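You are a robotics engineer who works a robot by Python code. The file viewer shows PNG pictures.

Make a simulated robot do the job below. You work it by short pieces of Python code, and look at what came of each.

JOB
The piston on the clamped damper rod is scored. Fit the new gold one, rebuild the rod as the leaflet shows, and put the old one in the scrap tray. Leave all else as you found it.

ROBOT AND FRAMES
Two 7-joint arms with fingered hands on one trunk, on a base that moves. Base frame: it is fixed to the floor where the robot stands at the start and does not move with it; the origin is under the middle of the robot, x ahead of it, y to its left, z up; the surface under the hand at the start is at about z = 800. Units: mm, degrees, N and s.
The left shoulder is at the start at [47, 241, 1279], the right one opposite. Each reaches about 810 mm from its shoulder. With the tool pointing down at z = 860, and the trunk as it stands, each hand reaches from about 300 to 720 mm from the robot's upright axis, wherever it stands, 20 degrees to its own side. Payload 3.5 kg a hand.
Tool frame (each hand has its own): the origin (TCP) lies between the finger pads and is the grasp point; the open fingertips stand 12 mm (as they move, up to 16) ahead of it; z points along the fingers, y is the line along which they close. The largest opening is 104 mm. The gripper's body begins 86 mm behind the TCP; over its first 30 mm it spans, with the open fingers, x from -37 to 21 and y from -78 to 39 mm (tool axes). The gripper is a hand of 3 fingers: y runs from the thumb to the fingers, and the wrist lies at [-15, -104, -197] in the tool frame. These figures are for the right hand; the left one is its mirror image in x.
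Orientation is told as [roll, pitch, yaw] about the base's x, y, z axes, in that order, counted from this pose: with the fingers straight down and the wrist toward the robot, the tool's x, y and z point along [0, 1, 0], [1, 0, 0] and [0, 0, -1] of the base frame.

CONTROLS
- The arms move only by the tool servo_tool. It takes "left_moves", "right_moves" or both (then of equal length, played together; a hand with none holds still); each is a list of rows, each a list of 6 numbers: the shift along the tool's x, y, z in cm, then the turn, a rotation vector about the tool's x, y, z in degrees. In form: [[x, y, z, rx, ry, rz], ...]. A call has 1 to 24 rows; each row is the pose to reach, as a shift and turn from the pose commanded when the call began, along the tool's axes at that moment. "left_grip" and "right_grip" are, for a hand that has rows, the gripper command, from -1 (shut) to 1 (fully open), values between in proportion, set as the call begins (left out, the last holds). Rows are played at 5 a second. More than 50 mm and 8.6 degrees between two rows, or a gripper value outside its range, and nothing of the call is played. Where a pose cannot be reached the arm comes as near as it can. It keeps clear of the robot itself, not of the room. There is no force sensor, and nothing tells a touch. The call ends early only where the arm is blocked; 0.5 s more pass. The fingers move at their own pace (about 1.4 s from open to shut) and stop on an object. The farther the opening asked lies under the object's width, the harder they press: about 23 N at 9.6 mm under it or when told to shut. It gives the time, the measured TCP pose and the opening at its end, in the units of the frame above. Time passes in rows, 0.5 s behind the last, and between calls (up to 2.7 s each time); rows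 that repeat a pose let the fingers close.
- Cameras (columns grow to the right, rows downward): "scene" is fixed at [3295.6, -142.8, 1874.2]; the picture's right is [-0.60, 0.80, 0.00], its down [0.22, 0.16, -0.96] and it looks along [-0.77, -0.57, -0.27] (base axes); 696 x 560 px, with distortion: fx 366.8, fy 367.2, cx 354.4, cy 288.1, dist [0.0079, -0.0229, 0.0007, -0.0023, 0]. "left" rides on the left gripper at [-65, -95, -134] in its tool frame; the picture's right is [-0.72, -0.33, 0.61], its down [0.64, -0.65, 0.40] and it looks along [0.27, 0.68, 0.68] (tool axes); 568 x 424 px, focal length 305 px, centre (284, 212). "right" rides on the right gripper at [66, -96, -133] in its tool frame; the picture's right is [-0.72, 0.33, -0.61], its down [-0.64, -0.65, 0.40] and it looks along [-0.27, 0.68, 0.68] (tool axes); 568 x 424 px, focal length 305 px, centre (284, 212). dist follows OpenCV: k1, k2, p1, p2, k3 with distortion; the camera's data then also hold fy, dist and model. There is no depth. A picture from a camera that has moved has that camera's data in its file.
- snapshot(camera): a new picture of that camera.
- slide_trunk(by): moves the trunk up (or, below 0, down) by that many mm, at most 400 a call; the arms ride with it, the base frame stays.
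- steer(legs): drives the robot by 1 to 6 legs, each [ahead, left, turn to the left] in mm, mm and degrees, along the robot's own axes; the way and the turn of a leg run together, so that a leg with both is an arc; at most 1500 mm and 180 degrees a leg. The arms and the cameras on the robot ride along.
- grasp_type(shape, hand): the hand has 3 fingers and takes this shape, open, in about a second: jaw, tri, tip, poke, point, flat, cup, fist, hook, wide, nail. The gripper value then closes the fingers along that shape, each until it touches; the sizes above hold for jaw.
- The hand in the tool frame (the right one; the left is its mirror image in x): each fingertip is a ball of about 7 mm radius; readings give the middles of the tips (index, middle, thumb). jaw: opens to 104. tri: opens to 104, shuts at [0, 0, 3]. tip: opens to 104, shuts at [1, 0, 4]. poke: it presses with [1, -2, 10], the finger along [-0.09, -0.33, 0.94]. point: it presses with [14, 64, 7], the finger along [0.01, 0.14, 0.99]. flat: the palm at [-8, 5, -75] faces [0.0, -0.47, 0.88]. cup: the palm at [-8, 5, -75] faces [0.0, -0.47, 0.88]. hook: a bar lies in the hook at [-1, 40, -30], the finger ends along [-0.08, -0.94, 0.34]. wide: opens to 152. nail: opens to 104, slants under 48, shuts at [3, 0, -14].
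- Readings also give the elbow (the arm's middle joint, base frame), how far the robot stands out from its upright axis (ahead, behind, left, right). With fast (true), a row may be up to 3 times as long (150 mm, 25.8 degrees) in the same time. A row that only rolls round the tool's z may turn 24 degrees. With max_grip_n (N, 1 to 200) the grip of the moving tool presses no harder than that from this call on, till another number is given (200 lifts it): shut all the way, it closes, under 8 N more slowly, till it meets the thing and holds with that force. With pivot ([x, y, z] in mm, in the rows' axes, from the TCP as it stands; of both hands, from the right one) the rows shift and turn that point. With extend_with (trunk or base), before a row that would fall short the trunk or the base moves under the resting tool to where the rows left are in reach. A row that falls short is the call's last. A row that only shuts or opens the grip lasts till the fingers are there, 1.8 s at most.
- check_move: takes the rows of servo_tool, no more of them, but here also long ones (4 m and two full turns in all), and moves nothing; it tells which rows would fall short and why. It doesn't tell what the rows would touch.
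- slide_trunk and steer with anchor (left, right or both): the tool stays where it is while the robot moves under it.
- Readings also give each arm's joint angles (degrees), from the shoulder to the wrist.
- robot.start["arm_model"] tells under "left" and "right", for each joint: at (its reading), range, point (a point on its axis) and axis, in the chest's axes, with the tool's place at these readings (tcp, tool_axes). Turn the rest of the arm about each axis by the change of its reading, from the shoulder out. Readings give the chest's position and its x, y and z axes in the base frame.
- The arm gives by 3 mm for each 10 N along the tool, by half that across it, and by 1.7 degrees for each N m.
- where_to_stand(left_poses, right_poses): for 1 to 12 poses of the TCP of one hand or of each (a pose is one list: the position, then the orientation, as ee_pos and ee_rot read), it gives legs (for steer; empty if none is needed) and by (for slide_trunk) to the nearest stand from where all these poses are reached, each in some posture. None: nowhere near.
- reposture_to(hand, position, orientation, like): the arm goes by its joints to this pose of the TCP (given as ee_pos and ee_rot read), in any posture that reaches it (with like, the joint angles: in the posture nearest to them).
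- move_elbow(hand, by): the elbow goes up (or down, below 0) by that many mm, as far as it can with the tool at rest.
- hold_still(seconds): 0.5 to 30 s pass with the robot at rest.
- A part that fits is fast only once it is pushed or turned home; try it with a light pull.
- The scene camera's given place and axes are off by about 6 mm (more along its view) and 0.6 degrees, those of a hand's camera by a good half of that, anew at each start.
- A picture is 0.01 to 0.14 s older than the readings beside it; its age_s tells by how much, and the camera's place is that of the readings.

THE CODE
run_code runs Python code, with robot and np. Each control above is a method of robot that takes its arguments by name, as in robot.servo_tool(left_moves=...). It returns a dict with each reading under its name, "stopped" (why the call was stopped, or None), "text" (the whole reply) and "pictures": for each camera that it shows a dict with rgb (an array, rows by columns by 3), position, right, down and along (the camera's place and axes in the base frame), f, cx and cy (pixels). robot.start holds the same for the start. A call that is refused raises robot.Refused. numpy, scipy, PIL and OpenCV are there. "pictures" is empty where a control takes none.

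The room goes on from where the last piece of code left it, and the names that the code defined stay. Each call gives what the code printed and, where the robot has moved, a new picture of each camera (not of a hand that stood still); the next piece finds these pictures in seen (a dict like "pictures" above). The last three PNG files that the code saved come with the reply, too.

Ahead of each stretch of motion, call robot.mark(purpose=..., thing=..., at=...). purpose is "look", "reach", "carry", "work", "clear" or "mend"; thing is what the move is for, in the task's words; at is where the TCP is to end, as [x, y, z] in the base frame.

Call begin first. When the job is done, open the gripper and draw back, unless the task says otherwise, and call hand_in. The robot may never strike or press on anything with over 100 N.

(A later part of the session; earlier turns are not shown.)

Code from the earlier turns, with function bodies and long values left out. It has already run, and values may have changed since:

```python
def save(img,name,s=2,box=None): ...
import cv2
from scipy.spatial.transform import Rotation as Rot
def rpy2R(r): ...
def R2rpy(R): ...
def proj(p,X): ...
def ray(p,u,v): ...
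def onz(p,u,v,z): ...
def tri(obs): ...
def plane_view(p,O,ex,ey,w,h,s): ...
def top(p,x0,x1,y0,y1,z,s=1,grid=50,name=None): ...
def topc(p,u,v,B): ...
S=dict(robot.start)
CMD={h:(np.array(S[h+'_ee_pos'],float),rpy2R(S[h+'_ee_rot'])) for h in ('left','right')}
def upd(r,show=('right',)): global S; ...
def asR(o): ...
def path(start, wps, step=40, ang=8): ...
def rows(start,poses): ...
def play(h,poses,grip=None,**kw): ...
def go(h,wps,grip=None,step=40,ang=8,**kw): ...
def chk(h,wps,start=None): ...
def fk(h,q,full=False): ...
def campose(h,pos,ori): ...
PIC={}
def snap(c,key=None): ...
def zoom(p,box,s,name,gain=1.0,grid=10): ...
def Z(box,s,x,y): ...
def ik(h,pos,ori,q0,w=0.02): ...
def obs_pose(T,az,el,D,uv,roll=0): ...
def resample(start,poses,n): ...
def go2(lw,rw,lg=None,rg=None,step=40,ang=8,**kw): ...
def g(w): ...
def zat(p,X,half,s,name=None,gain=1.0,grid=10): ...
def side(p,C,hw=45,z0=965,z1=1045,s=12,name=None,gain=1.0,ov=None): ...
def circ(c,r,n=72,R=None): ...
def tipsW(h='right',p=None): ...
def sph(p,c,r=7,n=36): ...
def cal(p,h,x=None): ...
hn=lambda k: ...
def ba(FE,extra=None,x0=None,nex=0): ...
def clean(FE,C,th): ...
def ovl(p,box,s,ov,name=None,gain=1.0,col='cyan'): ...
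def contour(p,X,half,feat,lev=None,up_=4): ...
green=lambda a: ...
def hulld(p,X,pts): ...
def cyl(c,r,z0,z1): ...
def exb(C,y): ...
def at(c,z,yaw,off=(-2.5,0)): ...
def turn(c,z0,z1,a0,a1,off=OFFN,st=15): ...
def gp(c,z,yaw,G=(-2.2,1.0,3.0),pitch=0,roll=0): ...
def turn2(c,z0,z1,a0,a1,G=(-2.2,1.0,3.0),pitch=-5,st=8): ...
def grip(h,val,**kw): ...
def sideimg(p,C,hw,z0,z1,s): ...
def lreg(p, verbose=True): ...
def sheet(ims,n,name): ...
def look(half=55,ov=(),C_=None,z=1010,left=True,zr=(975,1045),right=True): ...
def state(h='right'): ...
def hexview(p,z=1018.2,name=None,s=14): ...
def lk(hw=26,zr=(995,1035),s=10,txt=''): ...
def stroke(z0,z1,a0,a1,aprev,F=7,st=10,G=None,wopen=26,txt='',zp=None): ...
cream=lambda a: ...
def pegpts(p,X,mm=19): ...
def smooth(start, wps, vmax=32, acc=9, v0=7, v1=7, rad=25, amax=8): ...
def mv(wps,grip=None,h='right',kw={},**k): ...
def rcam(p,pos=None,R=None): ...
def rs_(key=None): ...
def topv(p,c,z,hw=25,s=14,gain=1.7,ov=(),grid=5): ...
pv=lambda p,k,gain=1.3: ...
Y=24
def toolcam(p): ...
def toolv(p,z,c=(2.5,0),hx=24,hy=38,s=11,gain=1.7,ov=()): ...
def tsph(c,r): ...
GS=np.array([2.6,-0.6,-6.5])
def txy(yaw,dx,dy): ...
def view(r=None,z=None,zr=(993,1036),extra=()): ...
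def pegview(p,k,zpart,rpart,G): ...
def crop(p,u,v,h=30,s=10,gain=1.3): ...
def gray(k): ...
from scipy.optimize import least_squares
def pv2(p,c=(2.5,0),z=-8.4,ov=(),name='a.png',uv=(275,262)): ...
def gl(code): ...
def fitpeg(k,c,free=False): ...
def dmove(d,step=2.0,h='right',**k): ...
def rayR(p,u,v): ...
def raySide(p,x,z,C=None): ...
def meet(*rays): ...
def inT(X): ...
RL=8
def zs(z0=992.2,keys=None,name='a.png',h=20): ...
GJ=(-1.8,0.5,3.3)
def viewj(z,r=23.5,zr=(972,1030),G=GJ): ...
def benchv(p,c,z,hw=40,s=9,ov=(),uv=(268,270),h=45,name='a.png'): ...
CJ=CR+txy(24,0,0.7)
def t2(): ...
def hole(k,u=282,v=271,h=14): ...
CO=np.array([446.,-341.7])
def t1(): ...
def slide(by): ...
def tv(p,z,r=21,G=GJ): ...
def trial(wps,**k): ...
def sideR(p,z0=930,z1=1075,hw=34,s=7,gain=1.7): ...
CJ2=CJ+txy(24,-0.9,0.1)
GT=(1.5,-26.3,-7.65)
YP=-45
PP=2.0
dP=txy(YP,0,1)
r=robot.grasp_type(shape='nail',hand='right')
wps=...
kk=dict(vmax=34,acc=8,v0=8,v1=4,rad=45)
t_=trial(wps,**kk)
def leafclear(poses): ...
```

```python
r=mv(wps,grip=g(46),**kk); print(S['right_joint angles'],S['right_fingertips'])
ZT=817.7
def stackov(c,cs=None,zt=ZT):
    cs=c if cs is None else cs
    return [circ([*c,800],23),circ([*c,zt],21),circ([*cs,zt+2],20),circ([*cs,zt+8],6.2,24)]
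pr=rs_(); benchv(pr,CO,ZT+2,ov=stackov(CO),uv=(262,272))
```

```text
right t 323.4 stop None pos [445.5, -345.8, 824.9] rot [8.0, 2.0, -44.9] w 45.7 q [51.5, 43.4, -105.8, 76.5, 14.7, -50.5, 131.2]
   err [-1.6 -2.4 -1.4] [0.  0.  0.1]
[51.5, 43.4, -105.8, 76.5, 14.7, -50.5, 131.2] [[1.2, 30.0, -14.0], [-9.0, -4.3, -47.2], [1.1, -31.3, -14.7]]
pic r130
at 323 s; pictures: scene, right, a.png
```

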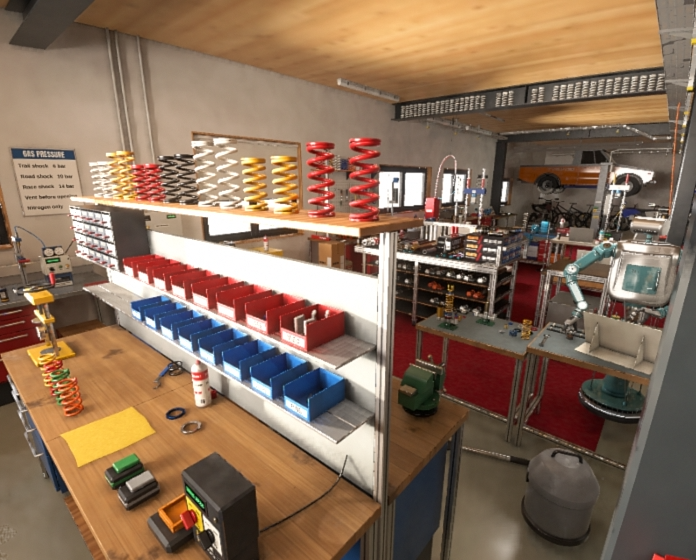

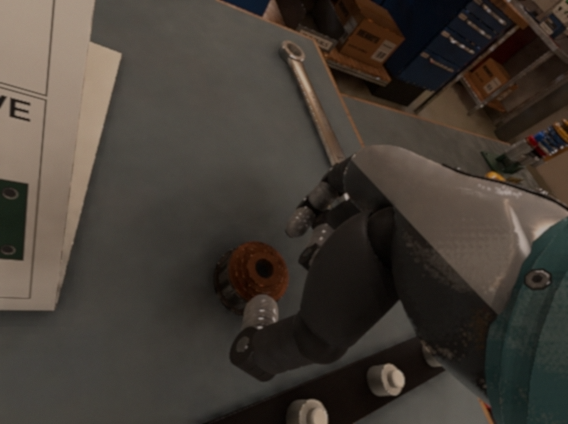

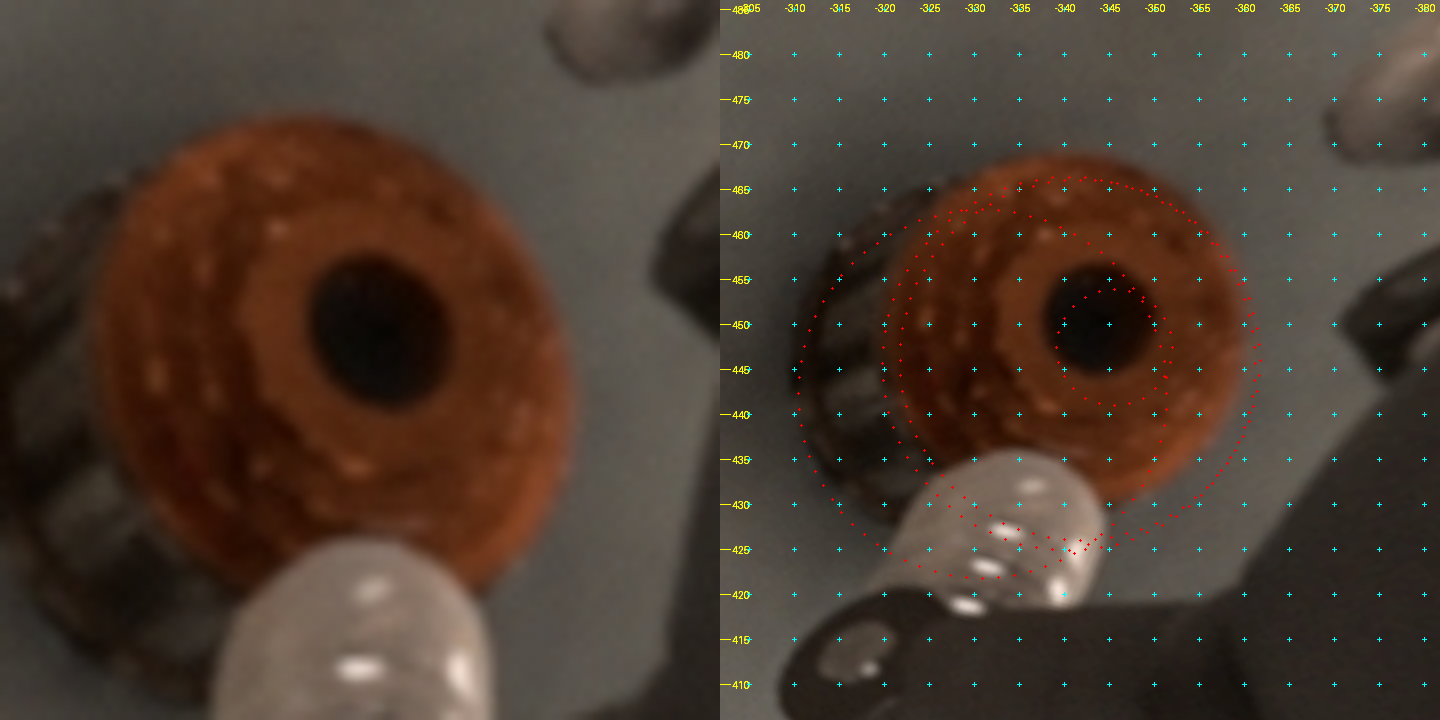

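```python
CO2=np.array([449.,-340.1])
def pu(d,z): return gp(CO2+d*dP,z,YP,GT,PP,RL)
r=mv([pu(-24,828),pu(-24,818.6)],vmax=7,acc=3,v0=4,v1=2,rad=4)
pa=rs_()
robot.mark(purpose='work',thing='copper shims',at=list(pu(-7,818.6)[0]))
r=go('right',[(*pu(-16.5,818.6),2.5)])
pb=rs_()
def cmpv(ps,c,z=ZT+2,hw=36,s=8.5,ov=None):
    sheet([topv(p,c,z,hw,s,2.0,ov=stackov(CO2) if ov is None else ov) for p in ps],len(ps),'a.png')
cmpv([pa,pb],CO2+[0,3],s=12)
```

```text
right t 324.5 stop None pos [449.1, -343.9, 809.4] rot [8.1, 2.0, -44.9] w 45.7 q [49.9, 40.5, -105.3, 71.3, 14.4, -48.2, 131.3]
   err [-1.  -2.1 -0.5] [ 0.1 -0.1  0.1]
pic r131
right t 325.4 stop None pos [453.4, -348.4, 809.0] rot [8.1, 2.0, -44.9] w 45.9 q [49.9, 40.3, -105.1, 69.8, 14.9, -47.0, 130.6]
   err [-2.  -1.3 -0.9] [ 0.1 -0.1  0.1]
pic r132
at 325 s; pictures: scene, right, a.png
```

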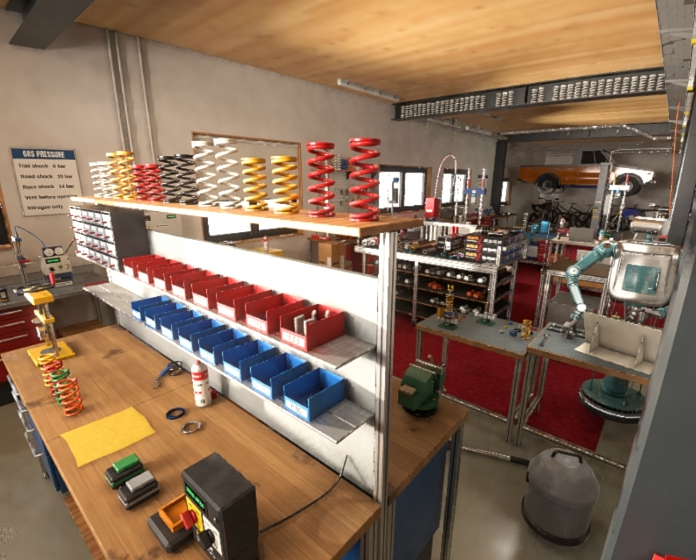

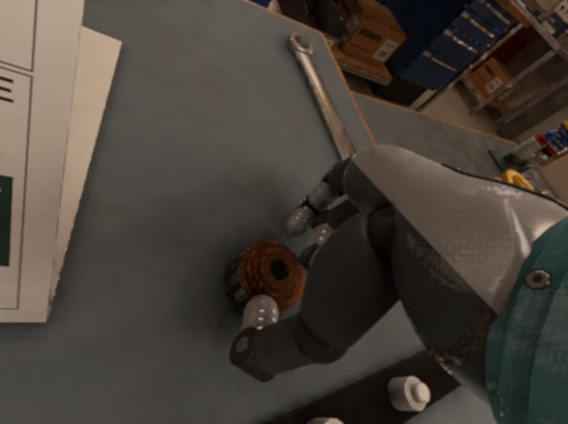

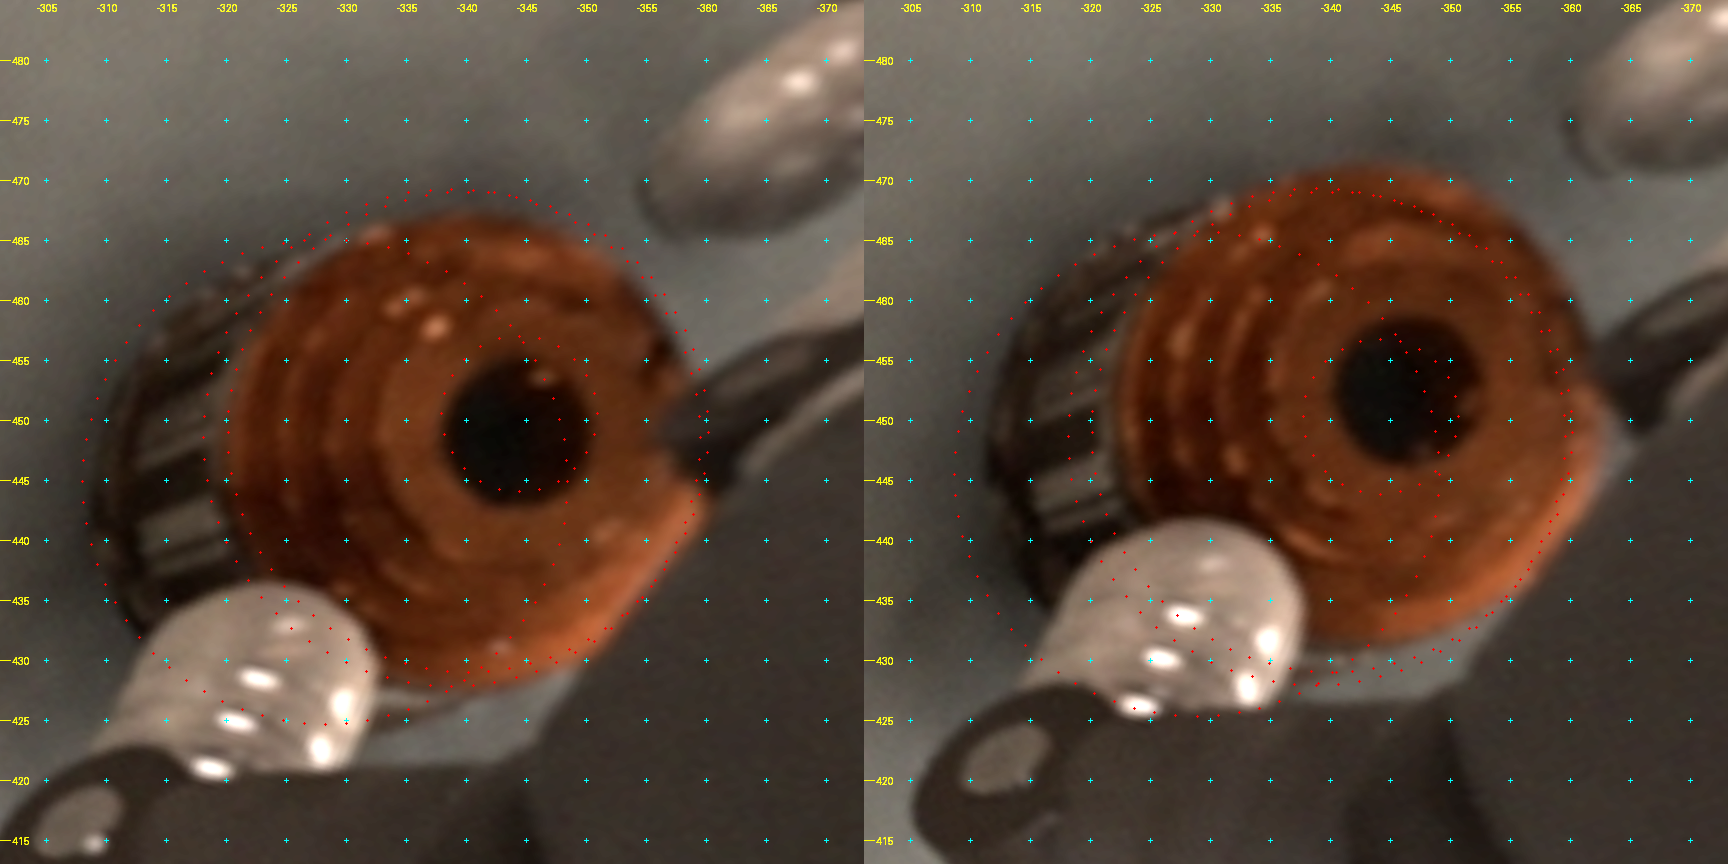

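```python
r=go('right',[pu(-17.3,819.8),(*pu(-13,819.8),2.2)])
pc=rs_()
cmpv([pb,pc],CO2+[4,0],s=12)
def relpose(ka,kb,regs):
    A=rcam(PIC[ka]); ga,gb=[cv2.cvtColor(PIC[k]['rgb'],cv2.COLOR_RGB2GRAY) for k in (ka,kb)]
    Xs=[];Q=[]
    for (u0,u1,v0,v1),pl_ in regs:
        m=np.zeros_like(ga); m[v0:v1,u0:u1]=255; P=cv2.goodFeaturesToTrack(ga,25,0.08,4,mask=m)
        if P is None: continue
        q,st,_=cv2.calcOpticalFlowPyrLK(ga,gb,P,None,winSize=(13,13),maxLevel=3); b,_,_=cv2.calcOpticalFlowPyrLK(gb,ga,q,None,winSize=(13,13),maxLevel=3)
        for (u,v),qq,e in zip(P[:,0],q[:,0],np.linalg.norm(b-P,axis=2)[:,0]):
            if e>0.4: continue
            o,d=rayR(A,u,v)
            if pl_=='leaf':
                a=np.array([570,167,800.]); e_=np.array([452-570,-243-167,0.]); e_/=np.linalg.norm(e_); n0=np.array([-e_[1],e_[0],0]); n0*=np.sign(n0[0]); nn=np.cross(e_,np.array([0,0,1.])*np.cos(.35)+n0*np.sin(.35)); t=((a-o)@nn)/(d@nn)
            elif pl_=='far': t=2000
            else: t=(pl_-o[2])/d[2]
            Xs.append(o+d*t); Q.append(qq)
    Xs=np.array(Xs);Q=np.array(Q); pc_,Rc_=PIC[kb]['cmd']
    f=lambda x:(proj(rcam(PIC[kb],pc_+x[:3],Rot.from_rotvec(np.radians(x[3:])).as_matrix()@Rc_),Xs)[0]-Q).ravel()
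    s=least_squares(f,np.zeros(6),loss='soft_l1',f_scale=0.15); print(ka,kb,len(Xs),'true-cmd',np.round(s.x,2),round(float(np.median(np.abs(s.fun))),2)); return s.x
RG=[((280,325,25,65),803),((380,440,370,420),820),((0,40,170,280),'leaf'),((30,60,310,330),800),((105,130,30,55),802),((330,540,5,120),'far')]
for a_,b_ in (('r132','r131'),('r132','r133')): relpose(a_,b_,RG)
```

```text
right t 326.5 stop None pos [455.5, -350.4, 809.8] rot [8.0, 1.9, -44.9] w 45.8 q [51.0, 40.0, -106.7, 68.9, 15.7, -46.0, 131.1]
   err [-2.4 -0.8 -1.3] [-0.1 -0.1  0.1]
pic r133
r132 r131 49 true-cmd [ 1.9  -0.25  1.08  0.09 -0.03  0.06] 0.19
r132 r133 47 true-cmd [ 0.83 -0.32 -0.23  0.01 -0.04  0.01] 0.2
at 326 s; pictures: scene, right, a.png
```

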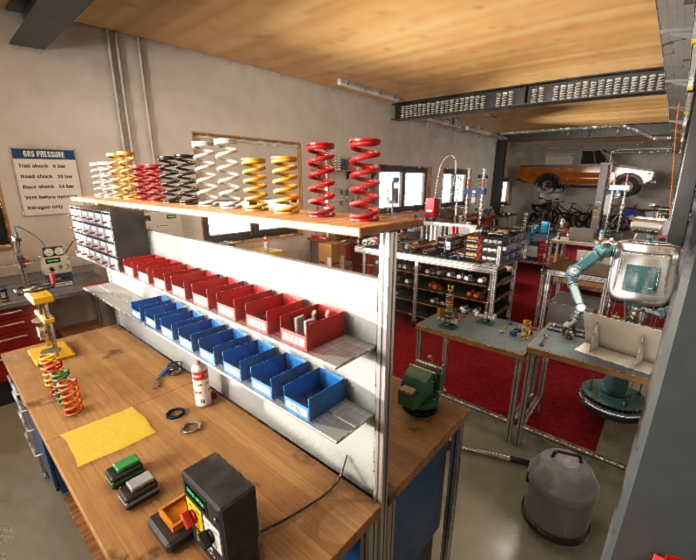

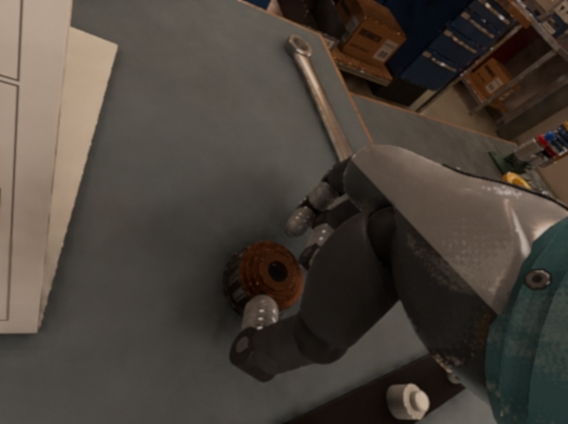

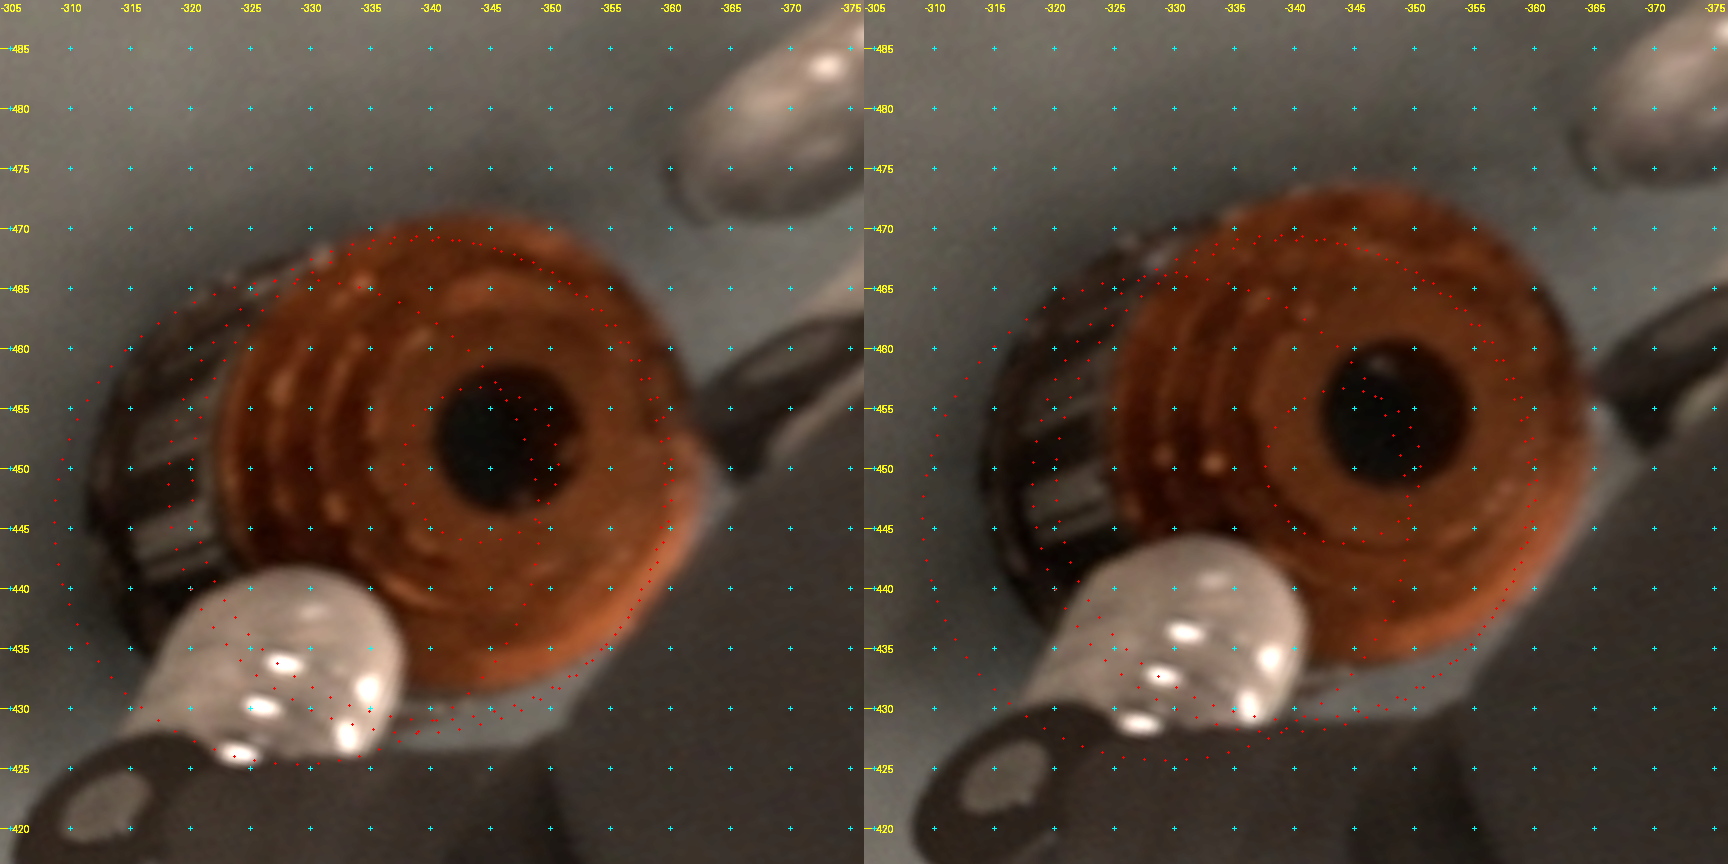

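```python
r=go('right',[pu(-13.6,821.1),(*pu(-9.5,821.1),2.2)])
pd_=rs_()
cmpv([pc,pd_],CO2+[7,-3],s=12); _=relpose('r133','r134',RG)
```

```text
right t 327.4 stop None pos [459.2, -352.6, 811.8] rot [8.0, 1.9, -44.9] w 44.6 q [51.3, 40.1, -106.6, 68.8, 16.1, -45.9, 130.5]
   err [-1.2 -0.5 -0.6] [-0.1 -0.1  0.1]
pic r134
r133 r134 44 true-cmd [ 0.02  0.79  0.75  0.05 -0.08 -0.  ] 0.18
at 327 s; pictures: scene, a.png
```

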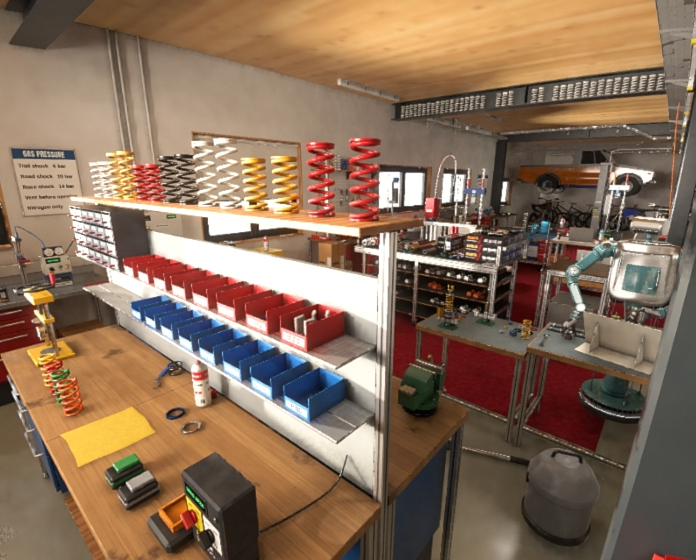

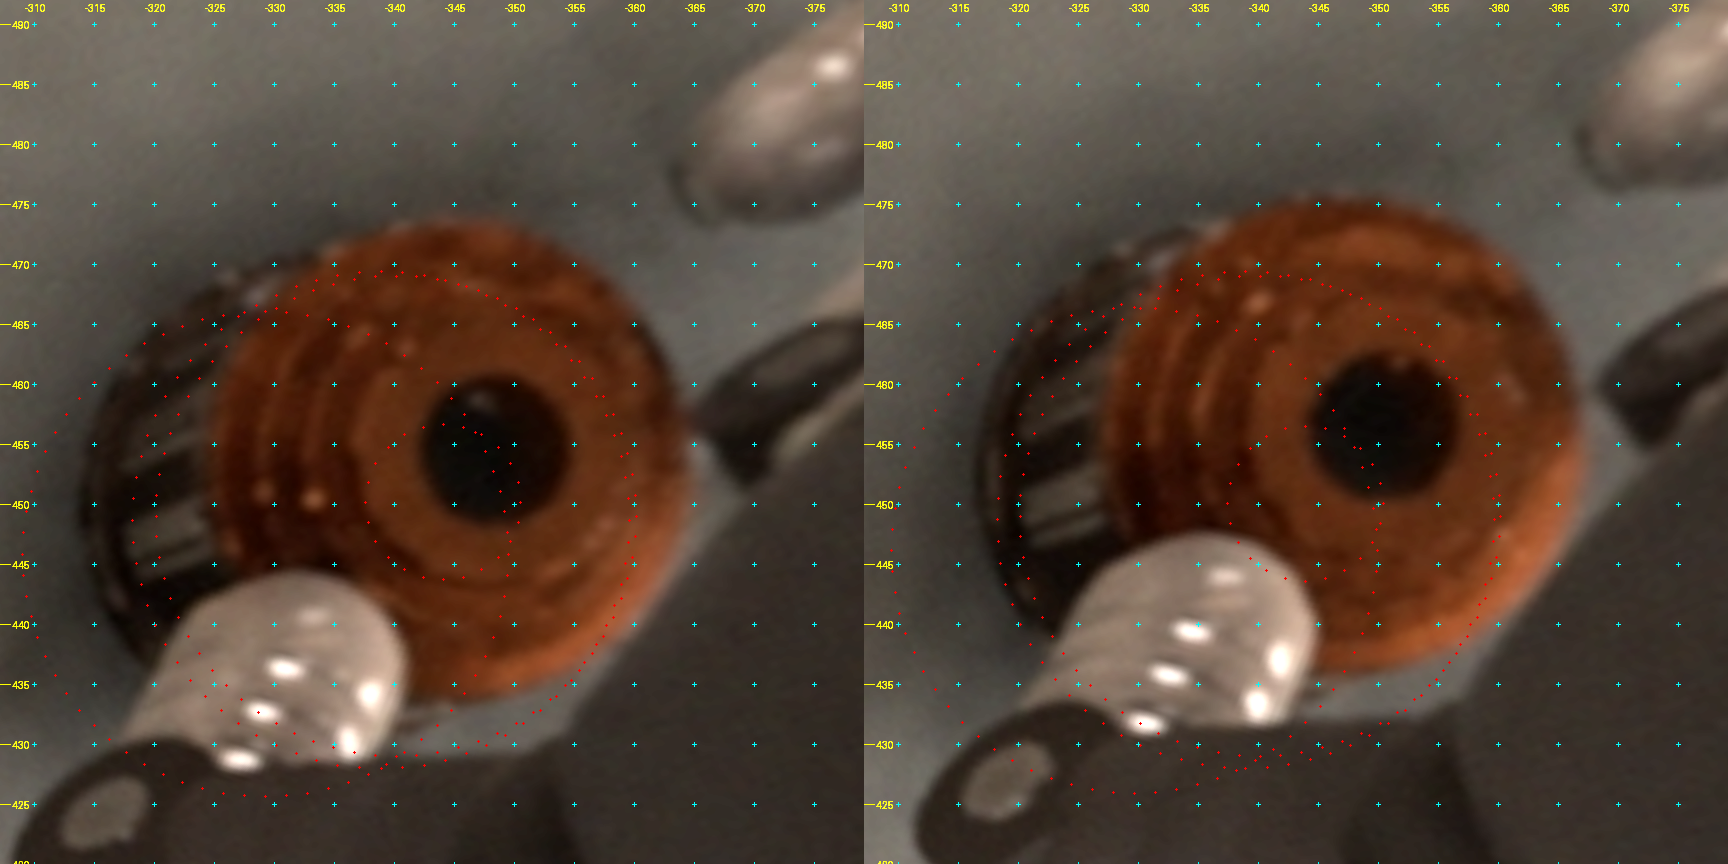

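```python
def hole2(k,u,v,h=13):
    a=PIC[k]['rgb'][v-h:v+h,u-h:u+h,0].astype('f4'); c=a[h-2:h+2,h-2:h+2].mean(); t=c+0.5*(np.percentile(a,75)-c)
    n,l=cv2.connectedComponents((a<t).astype('u1')); m=(l==l[h,h]); yy,xx=np.mgrid[:2*h,:2*h]
    return np.array([xx[m].mean()+u-h,yy[m].mean()+v-h]),m.sum()
def t1():
    for k in ('r131','r132','r133','r134'):
        p=rcam(PIC[k]); uv_,n=hole2(k,*( (283,266) if k=='r131' else (278,270)))
        o,d=rayR(p,*uv_); pc_,Rc_=PIC[k]['cmd']; tip=pc_+Rc_@np.array(GT)
        out=[]
        for rr in (21,20,18.5,17):
            # point on the ray whose level distance ahead of the nail tip is rr
            t=(rr-(o-tip)[:2]@dP)/(d[:2]@dP); X=o+t*d
            out.append((rr,'lat %.1f'%((X-tip)[:2]@txy(YP,1,0)),'nail above piston top %.1f'%(tip[2]-(X[2]-8))))
        print(k,np.round(uv_,1),n,out)
    # the same on the rod, where the side camera told the truth (r98: thumb tip 22.6 from the axis, 0.9 above piston top)
    p=rcam(PIC['r98']); sheet([toolv(PIC[k],-7.65,c=(2,-8),hx=26,hy=30,s=9,gain=2) for k in ('r98','r102','r132','r134')],4,'a.png')
t1()
```

```text
r131 [282.3 265.7] 270 [(21, 'lat -0.2', 'nail above piston top -1.2'), (20, 'lat 0.3', 'nail above piston top -2.7'), (18.5, 'lat 1.0', 'nail above piston top -5.0'), (17, 'lat 1.8', 'nail above piston top -7.2')]
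r132 [278.5 269. ] 280 [(21, 'lat -0.6', 'nail above piston top 3.5'), (20, 'lat -0.1', 'nail above piston top 2.0'), (18.5, 'lat 0.7', 'nail above piston top -0.3'), (17, 'lat 1.5', 'nail above piston top -2.7')]
r133 [277.3 271. ] 296 [(21, 'lat -1.1', 'nail above piston top 5.9'), (20, 'lat -0.6', 'nail above piston top 4.3'), (18.5, 'lat 0.1', 'nail above piston top 2.0'), (17, 'lat 0.9', 'nail above piston top -0.4')]
r134 [276.  272.7] 297 [(21, 'lat -1.5', 'nail above piston top 8.1'), (20, 'lat -1.0', 'nail above piston top 6.5'), (18.5, 'lat -0.3', 'nail above piston top 4.1'), (17, 'lat 0.5', 'nail above piston top 1.7')]
at 327 s; pictures: a.png
```

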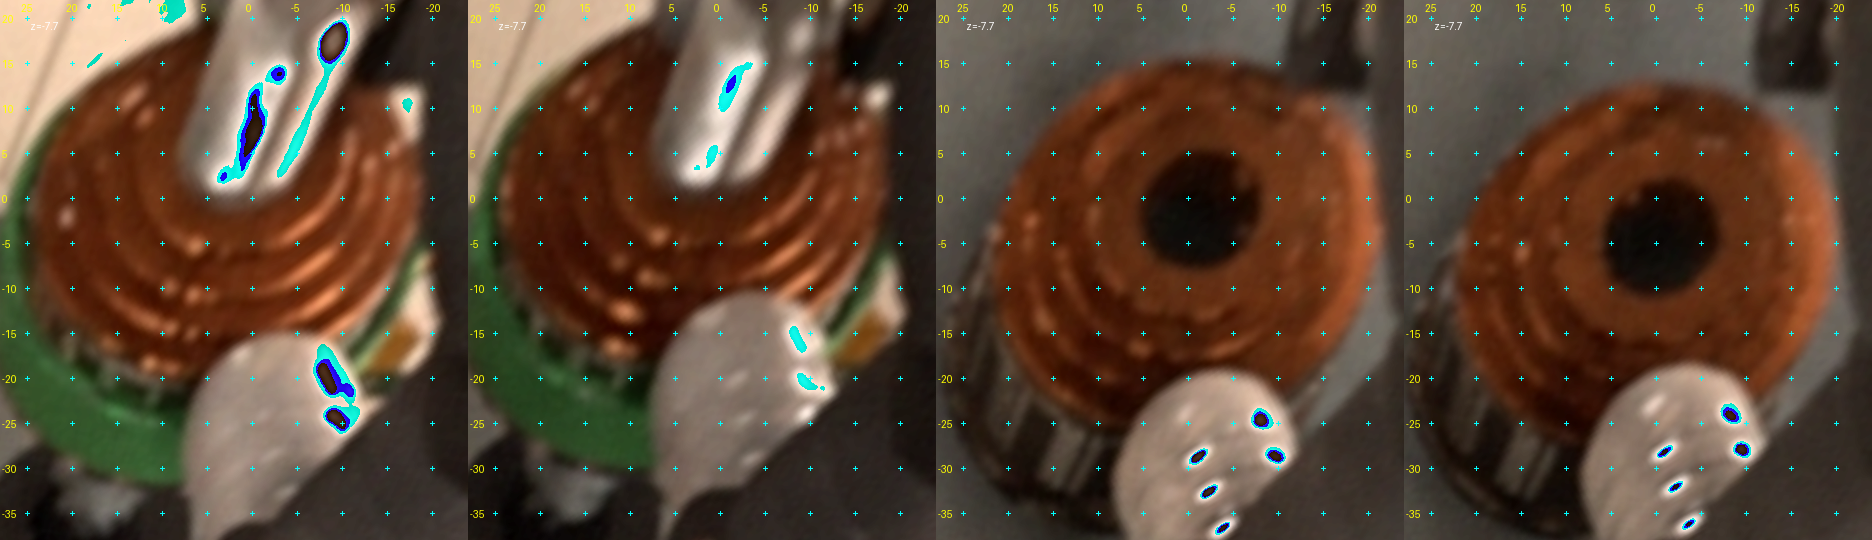

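```python
CO3=CO2+10.5*dP+txy(YP,-1.0,0)+txy(YP,0,0.0)
def pn(z,dx=0,dy=0,c=None,yaw=None,pt=-2.0): 
    yaw=YP if yaw is None else yaw; c=CO3 if c is None else c
    return gp(c+txy(yaw,dx,dy),z,yaw,(1.5,-0.6,-6.5),pt,RL)
robot.mark(purpose='reach',thing='copper shims',at=list(pn(817.6)[0]))
r=go('right',[pn(820.5,pt=0),(*pn(817.6),1.6)])
pa=rs_()
r=grip('right',g(36),max_grip_n=2)
pb=rs_()
def tvs(ps,z=-9,c=(2,-2),s=9.5,ov=()): sheet([toolv(p,z,c=c,hx=31,hy=36,s=s,gain=1.9,ov=ov) for p in ps],len(ps),'a.png')
tvs([pa,pb],ov=[circ([1.5,-0.6,-9],20)],s=13)
```

```text
right t 328.5 stop None pos [454.5, -351.6, 809.4] rot [7.8, -2.0, -45.0] w 46.5 q [49.5, 39.5, -106.2, 70.0, 9.8, -50.4, 134.9]
   err [-1.4 -2.4 -1.6] [-0.1  0.1 -0. ]
pic r135
right t 329.6 stop None pos [454.4, -351.1, 809.3] rot [7.8, -2.2, -44.9] w 36.1 q [49.4, 39.5, -106.2, 70.1, 9.7, -50.4, 134.9]
   tips [[1.9, 24.4, -14.2], [-9.0, -4.3, -47.2], [0.5, -26.6, -15.4]] [[471.2, -368.0, 824.6], [439.3, -357.7, 854.6], [434.0, -333.1, 823.6]]
pic r136
at 330 s; pictures: scene, right, a.png
```

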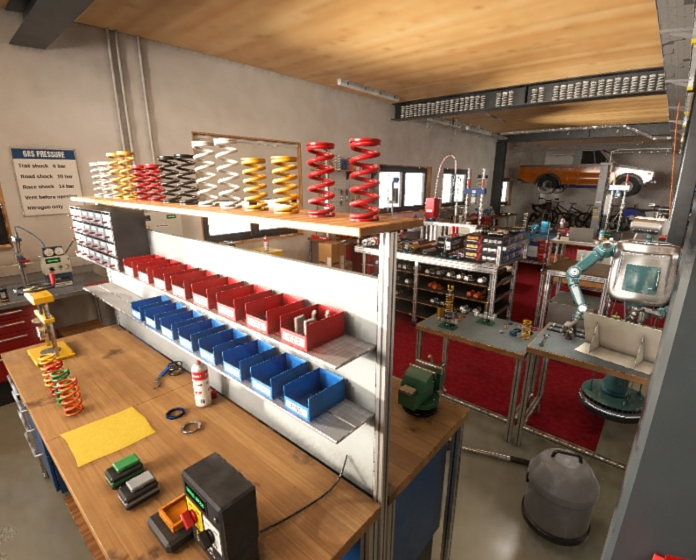

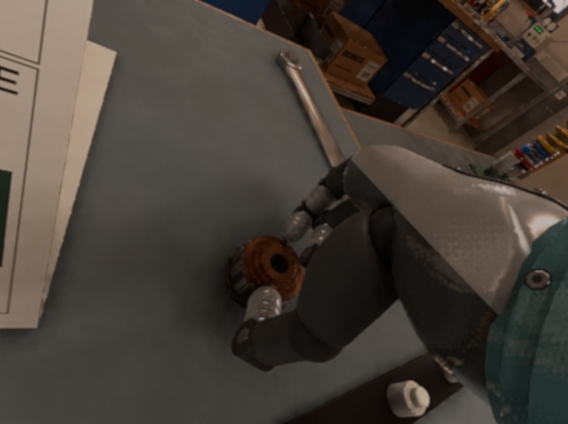

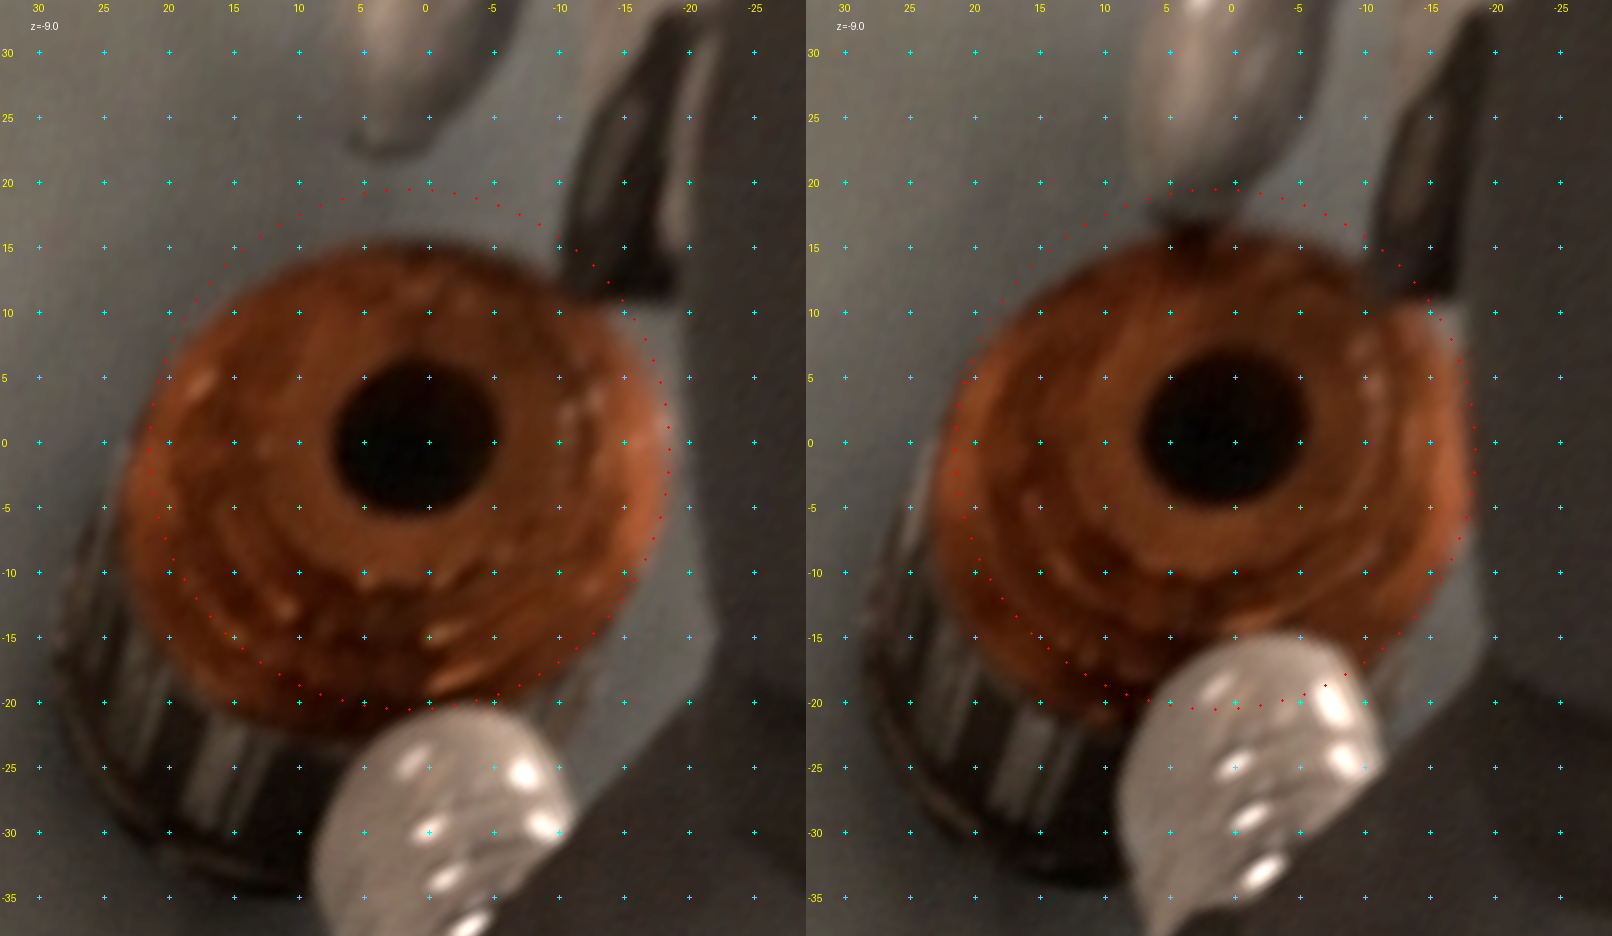

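```python
RG2=[((270,325,35,85),803),((380,440,370,420),820),((0,40,160,280),'leaf'),((25,60,310,340),800),((100,130,35,65),802),((330,540,5,130),'far')]
for a_,b_ in (('r134','r135'),('r135','r136'),('r134','r136'),('r131','r135')): relpose(a_,b_,RG2)
def t1():
    for k in ('r130','r131','r132','r133','r134','r135','r136'):
        pc_,Rc_=PIC[k]['cmd']; print(k,np.round(pc_,1),'tip',np.round(pc_+Rc_@np.array(GT),2))
    sheet([crop(rcam(PIC[k]),278,262,h=42,s=7,gain=2.2) for k in ('r134','r135','r136')],3,'a.png')
t1()
```

```text
r134 r135 36 true-cmd [ 0.99 -1.01 -0.14 -0.24  0.3  -0.05] 0.24
r135 r136 50 true-cmd [-0.18  0.51 -0.04 -0.03 -0.07  0.08] 0.11
r134 r136 35 true-cmd [ 0.84 -0.47 -0.18 -0.32  0.26  0.02] 0.23
r131 r135 39 true-cmd [ 0.1  -0.55 -0.63 -0.22  0.18 -0.15] 0.25
r130 [ 447.1 -343.4  826.3] tip [ 429.03 -324.73  835.  ]
r131 [ 450.1 -341.8  809.9] tip [ 432.03 -323.13  818.6 ]
r132 [ 455.4 -347.1  809.9] tip [ 437.33 -328.43  818.6 ]
r133 [ 457.9 -349.6  811.1] tip [ 439.81 -330.91  819.8 ]
r134 [ 460.4 -352.1  812.4] tip [ 442.28 -333.38  821.1 ]
r135 [ 455.9 -349.2  811. ] tip [ 437.41 -330.16  817.84]
r136 [ 455.9 -349.2  811. ] tip [ 437.41 -330.16  817.84]
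at 330 s; pictures: a.png
```

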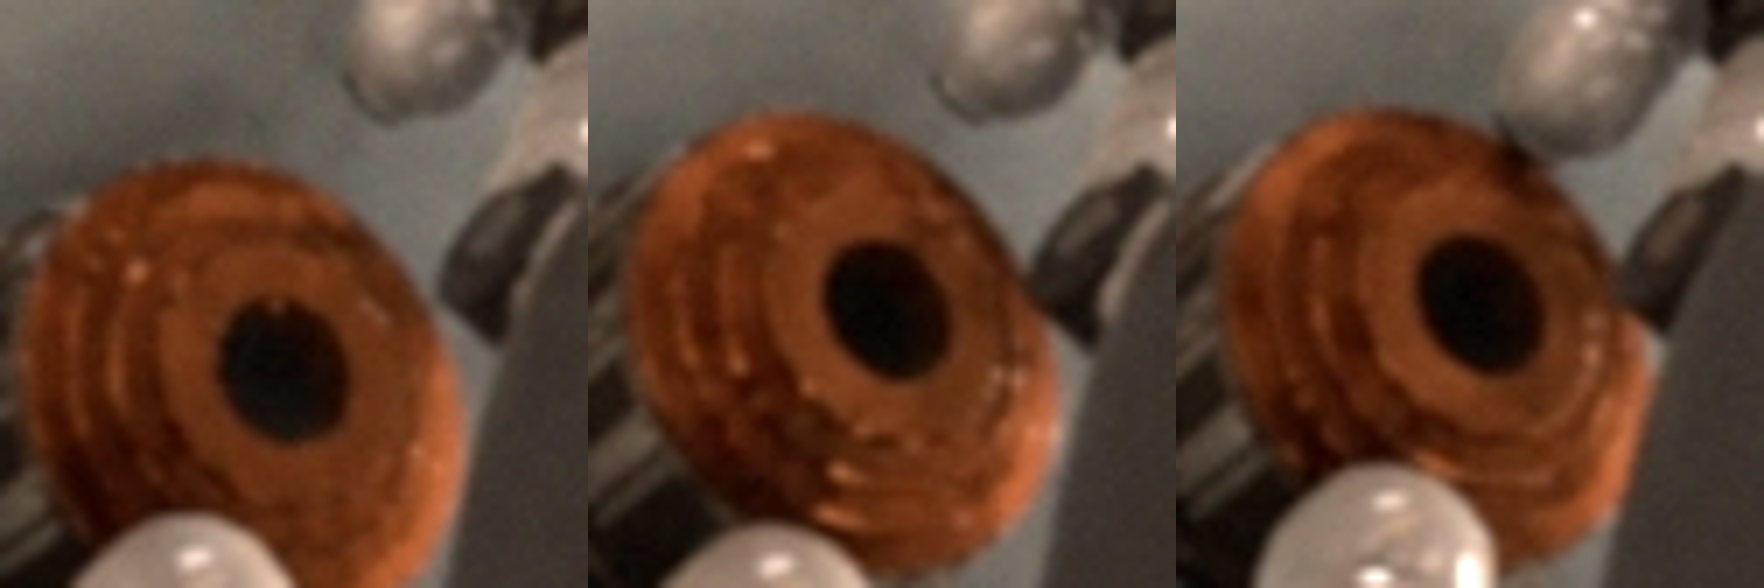

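```python
r=go('right',[pn(816.6,0.6,-0.8),pn(815.4,0.6,-0.8)],grip=g(41.5),max_grip_n=2.5)
pa=rs_()
r=grip('right',g(35),max_grip_n=2.5)
pb=rs_()
tvs([pa,pb],ov=[circ([1.5,-0.6,-9],20)],s=13); _=relpose('r136','r137',RG2); _=relpose('r137','r138',RG2)
```

```text
right t 330.5 stop None pos [455.4, -348.7, 808.2] rot [7.9, -2.1, -45.1] w 41.9 q [49.1, 39.0, -106.1, 69.3, 9.5, -50.2, 135.1]
   err [-0.4 -0.5 -0.6] [-0.1  0.  -0.1]
pic r137
right t 331.8 stop None pos [455.5, -349.2, 808.6] rot [7.9, -2.1, -44.9] w 36.6 q [49.1, 39.0, -106.1, 69.4, 9.5, -50.2, 135.1]
   tips [[1.9, 24.7, -14.3], [-8.8, -3.3, -51.6], [1.0, -26.0, -15.0]] [[472.6, -366.3, 823.9], [440.7, -356.8, 858.3], [436.0, -331.2, 822.6]]
pic r138
r136 r137 54 true-cmd [-0.12  0.09 -0.7  -0.08  0.06 -0.02] 0.21
r137 r138 48 true-cmd [ 0.15 -0.49  0.3  -0.03 -0.07 -0.03] 0.23
at 332 s; pictures: scene, a.png
```

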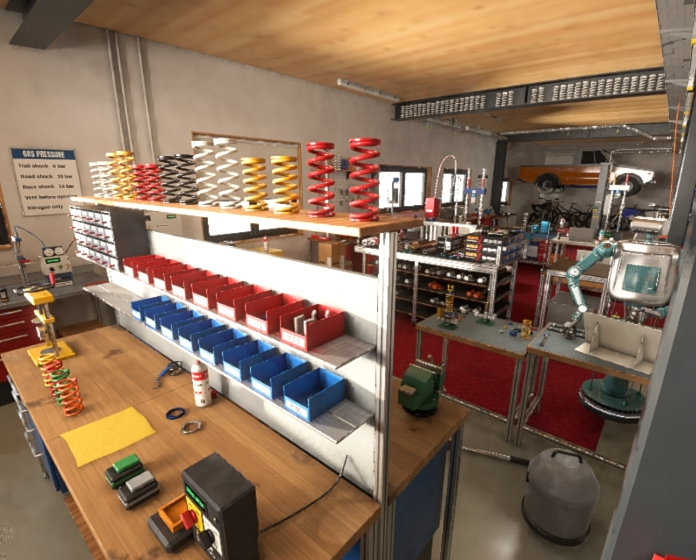

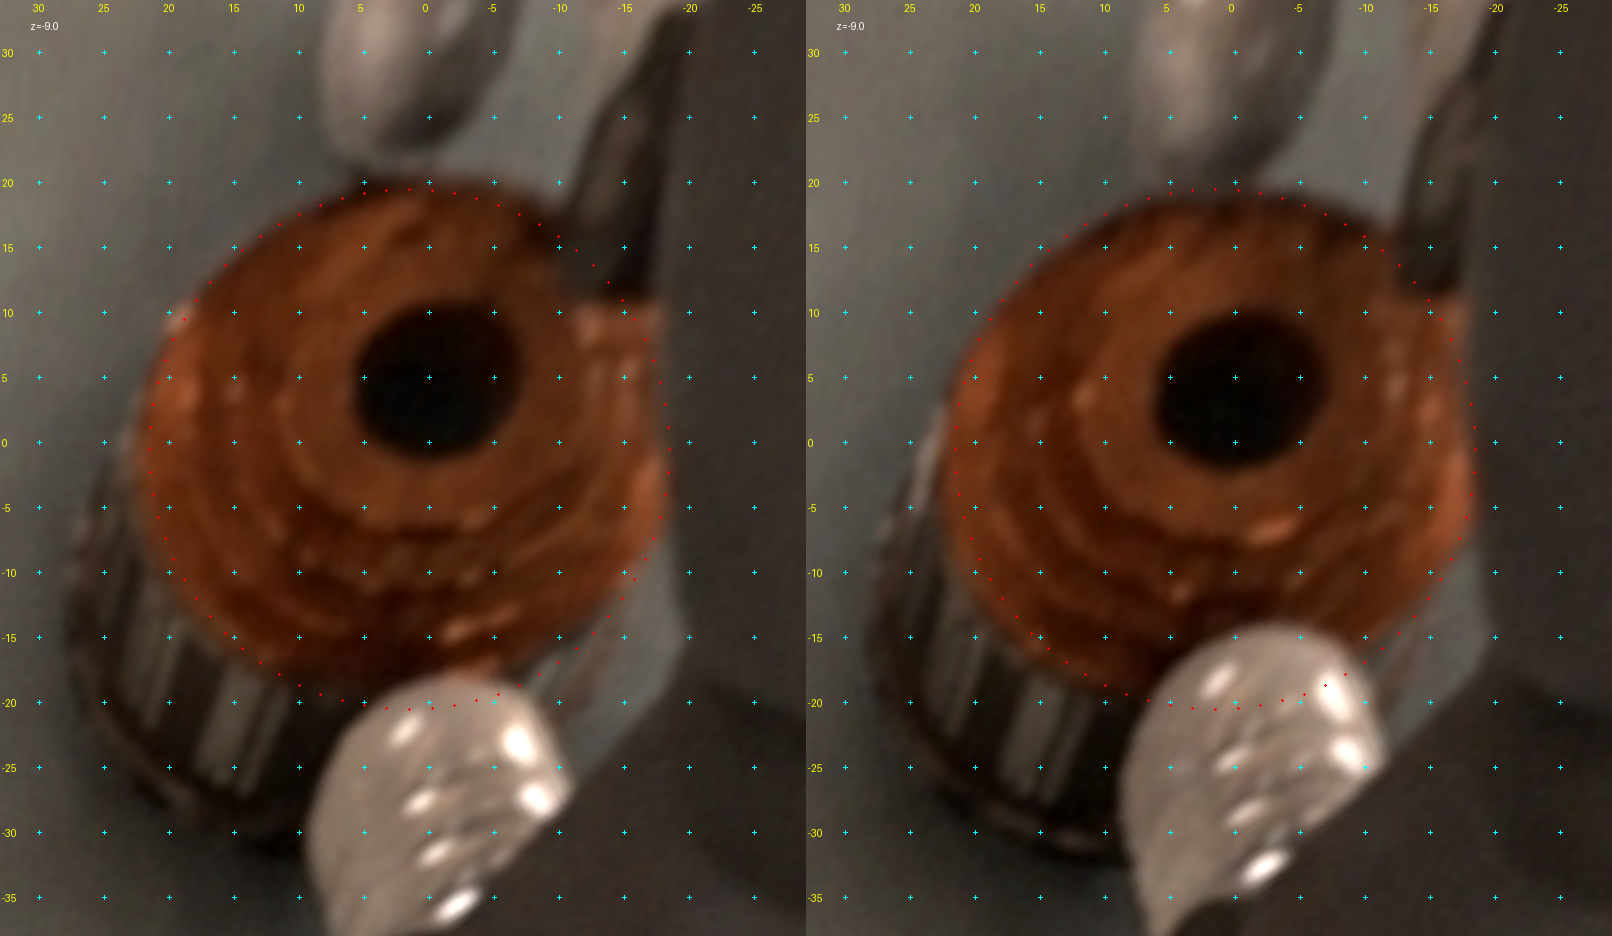

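```python
robot.mark(purpose='carry',thing='copper shims',at=list(pn(820,0.6,-0.8)[0]))
r=go('right',[(*pn(820,0.6,-0.8),1.2)])
pc=rs_(); print(S['right_fingertips'])
tvs([pb,pc],ov=[circ([1.5,-0.6,-9],20)],s=13); _=relpose('r138','r139',RG2)
```

```text
right t 333.1 stop None pos [454.0, -350.2, 812.5] rot [7.9, -2.1, -44.9] w 35.4 q [49.5, 39.9, -105.9, 70.9, 9.7, -50.9, 134.7]
   err [-1.8 -2.  -0.9] [-0.1 -0.   0.1]
pic r139
[[0.3, 25.2, -13.0], [-8.9, -3.7, -48.3], [2.1, -27.1, -14.7]]
r138 r139 44 true-cmd [-0.82 -0.18 -0.03  0.1   0.01  0.05] 0.16
at 333 s; pictures: scene, right, a.png
```

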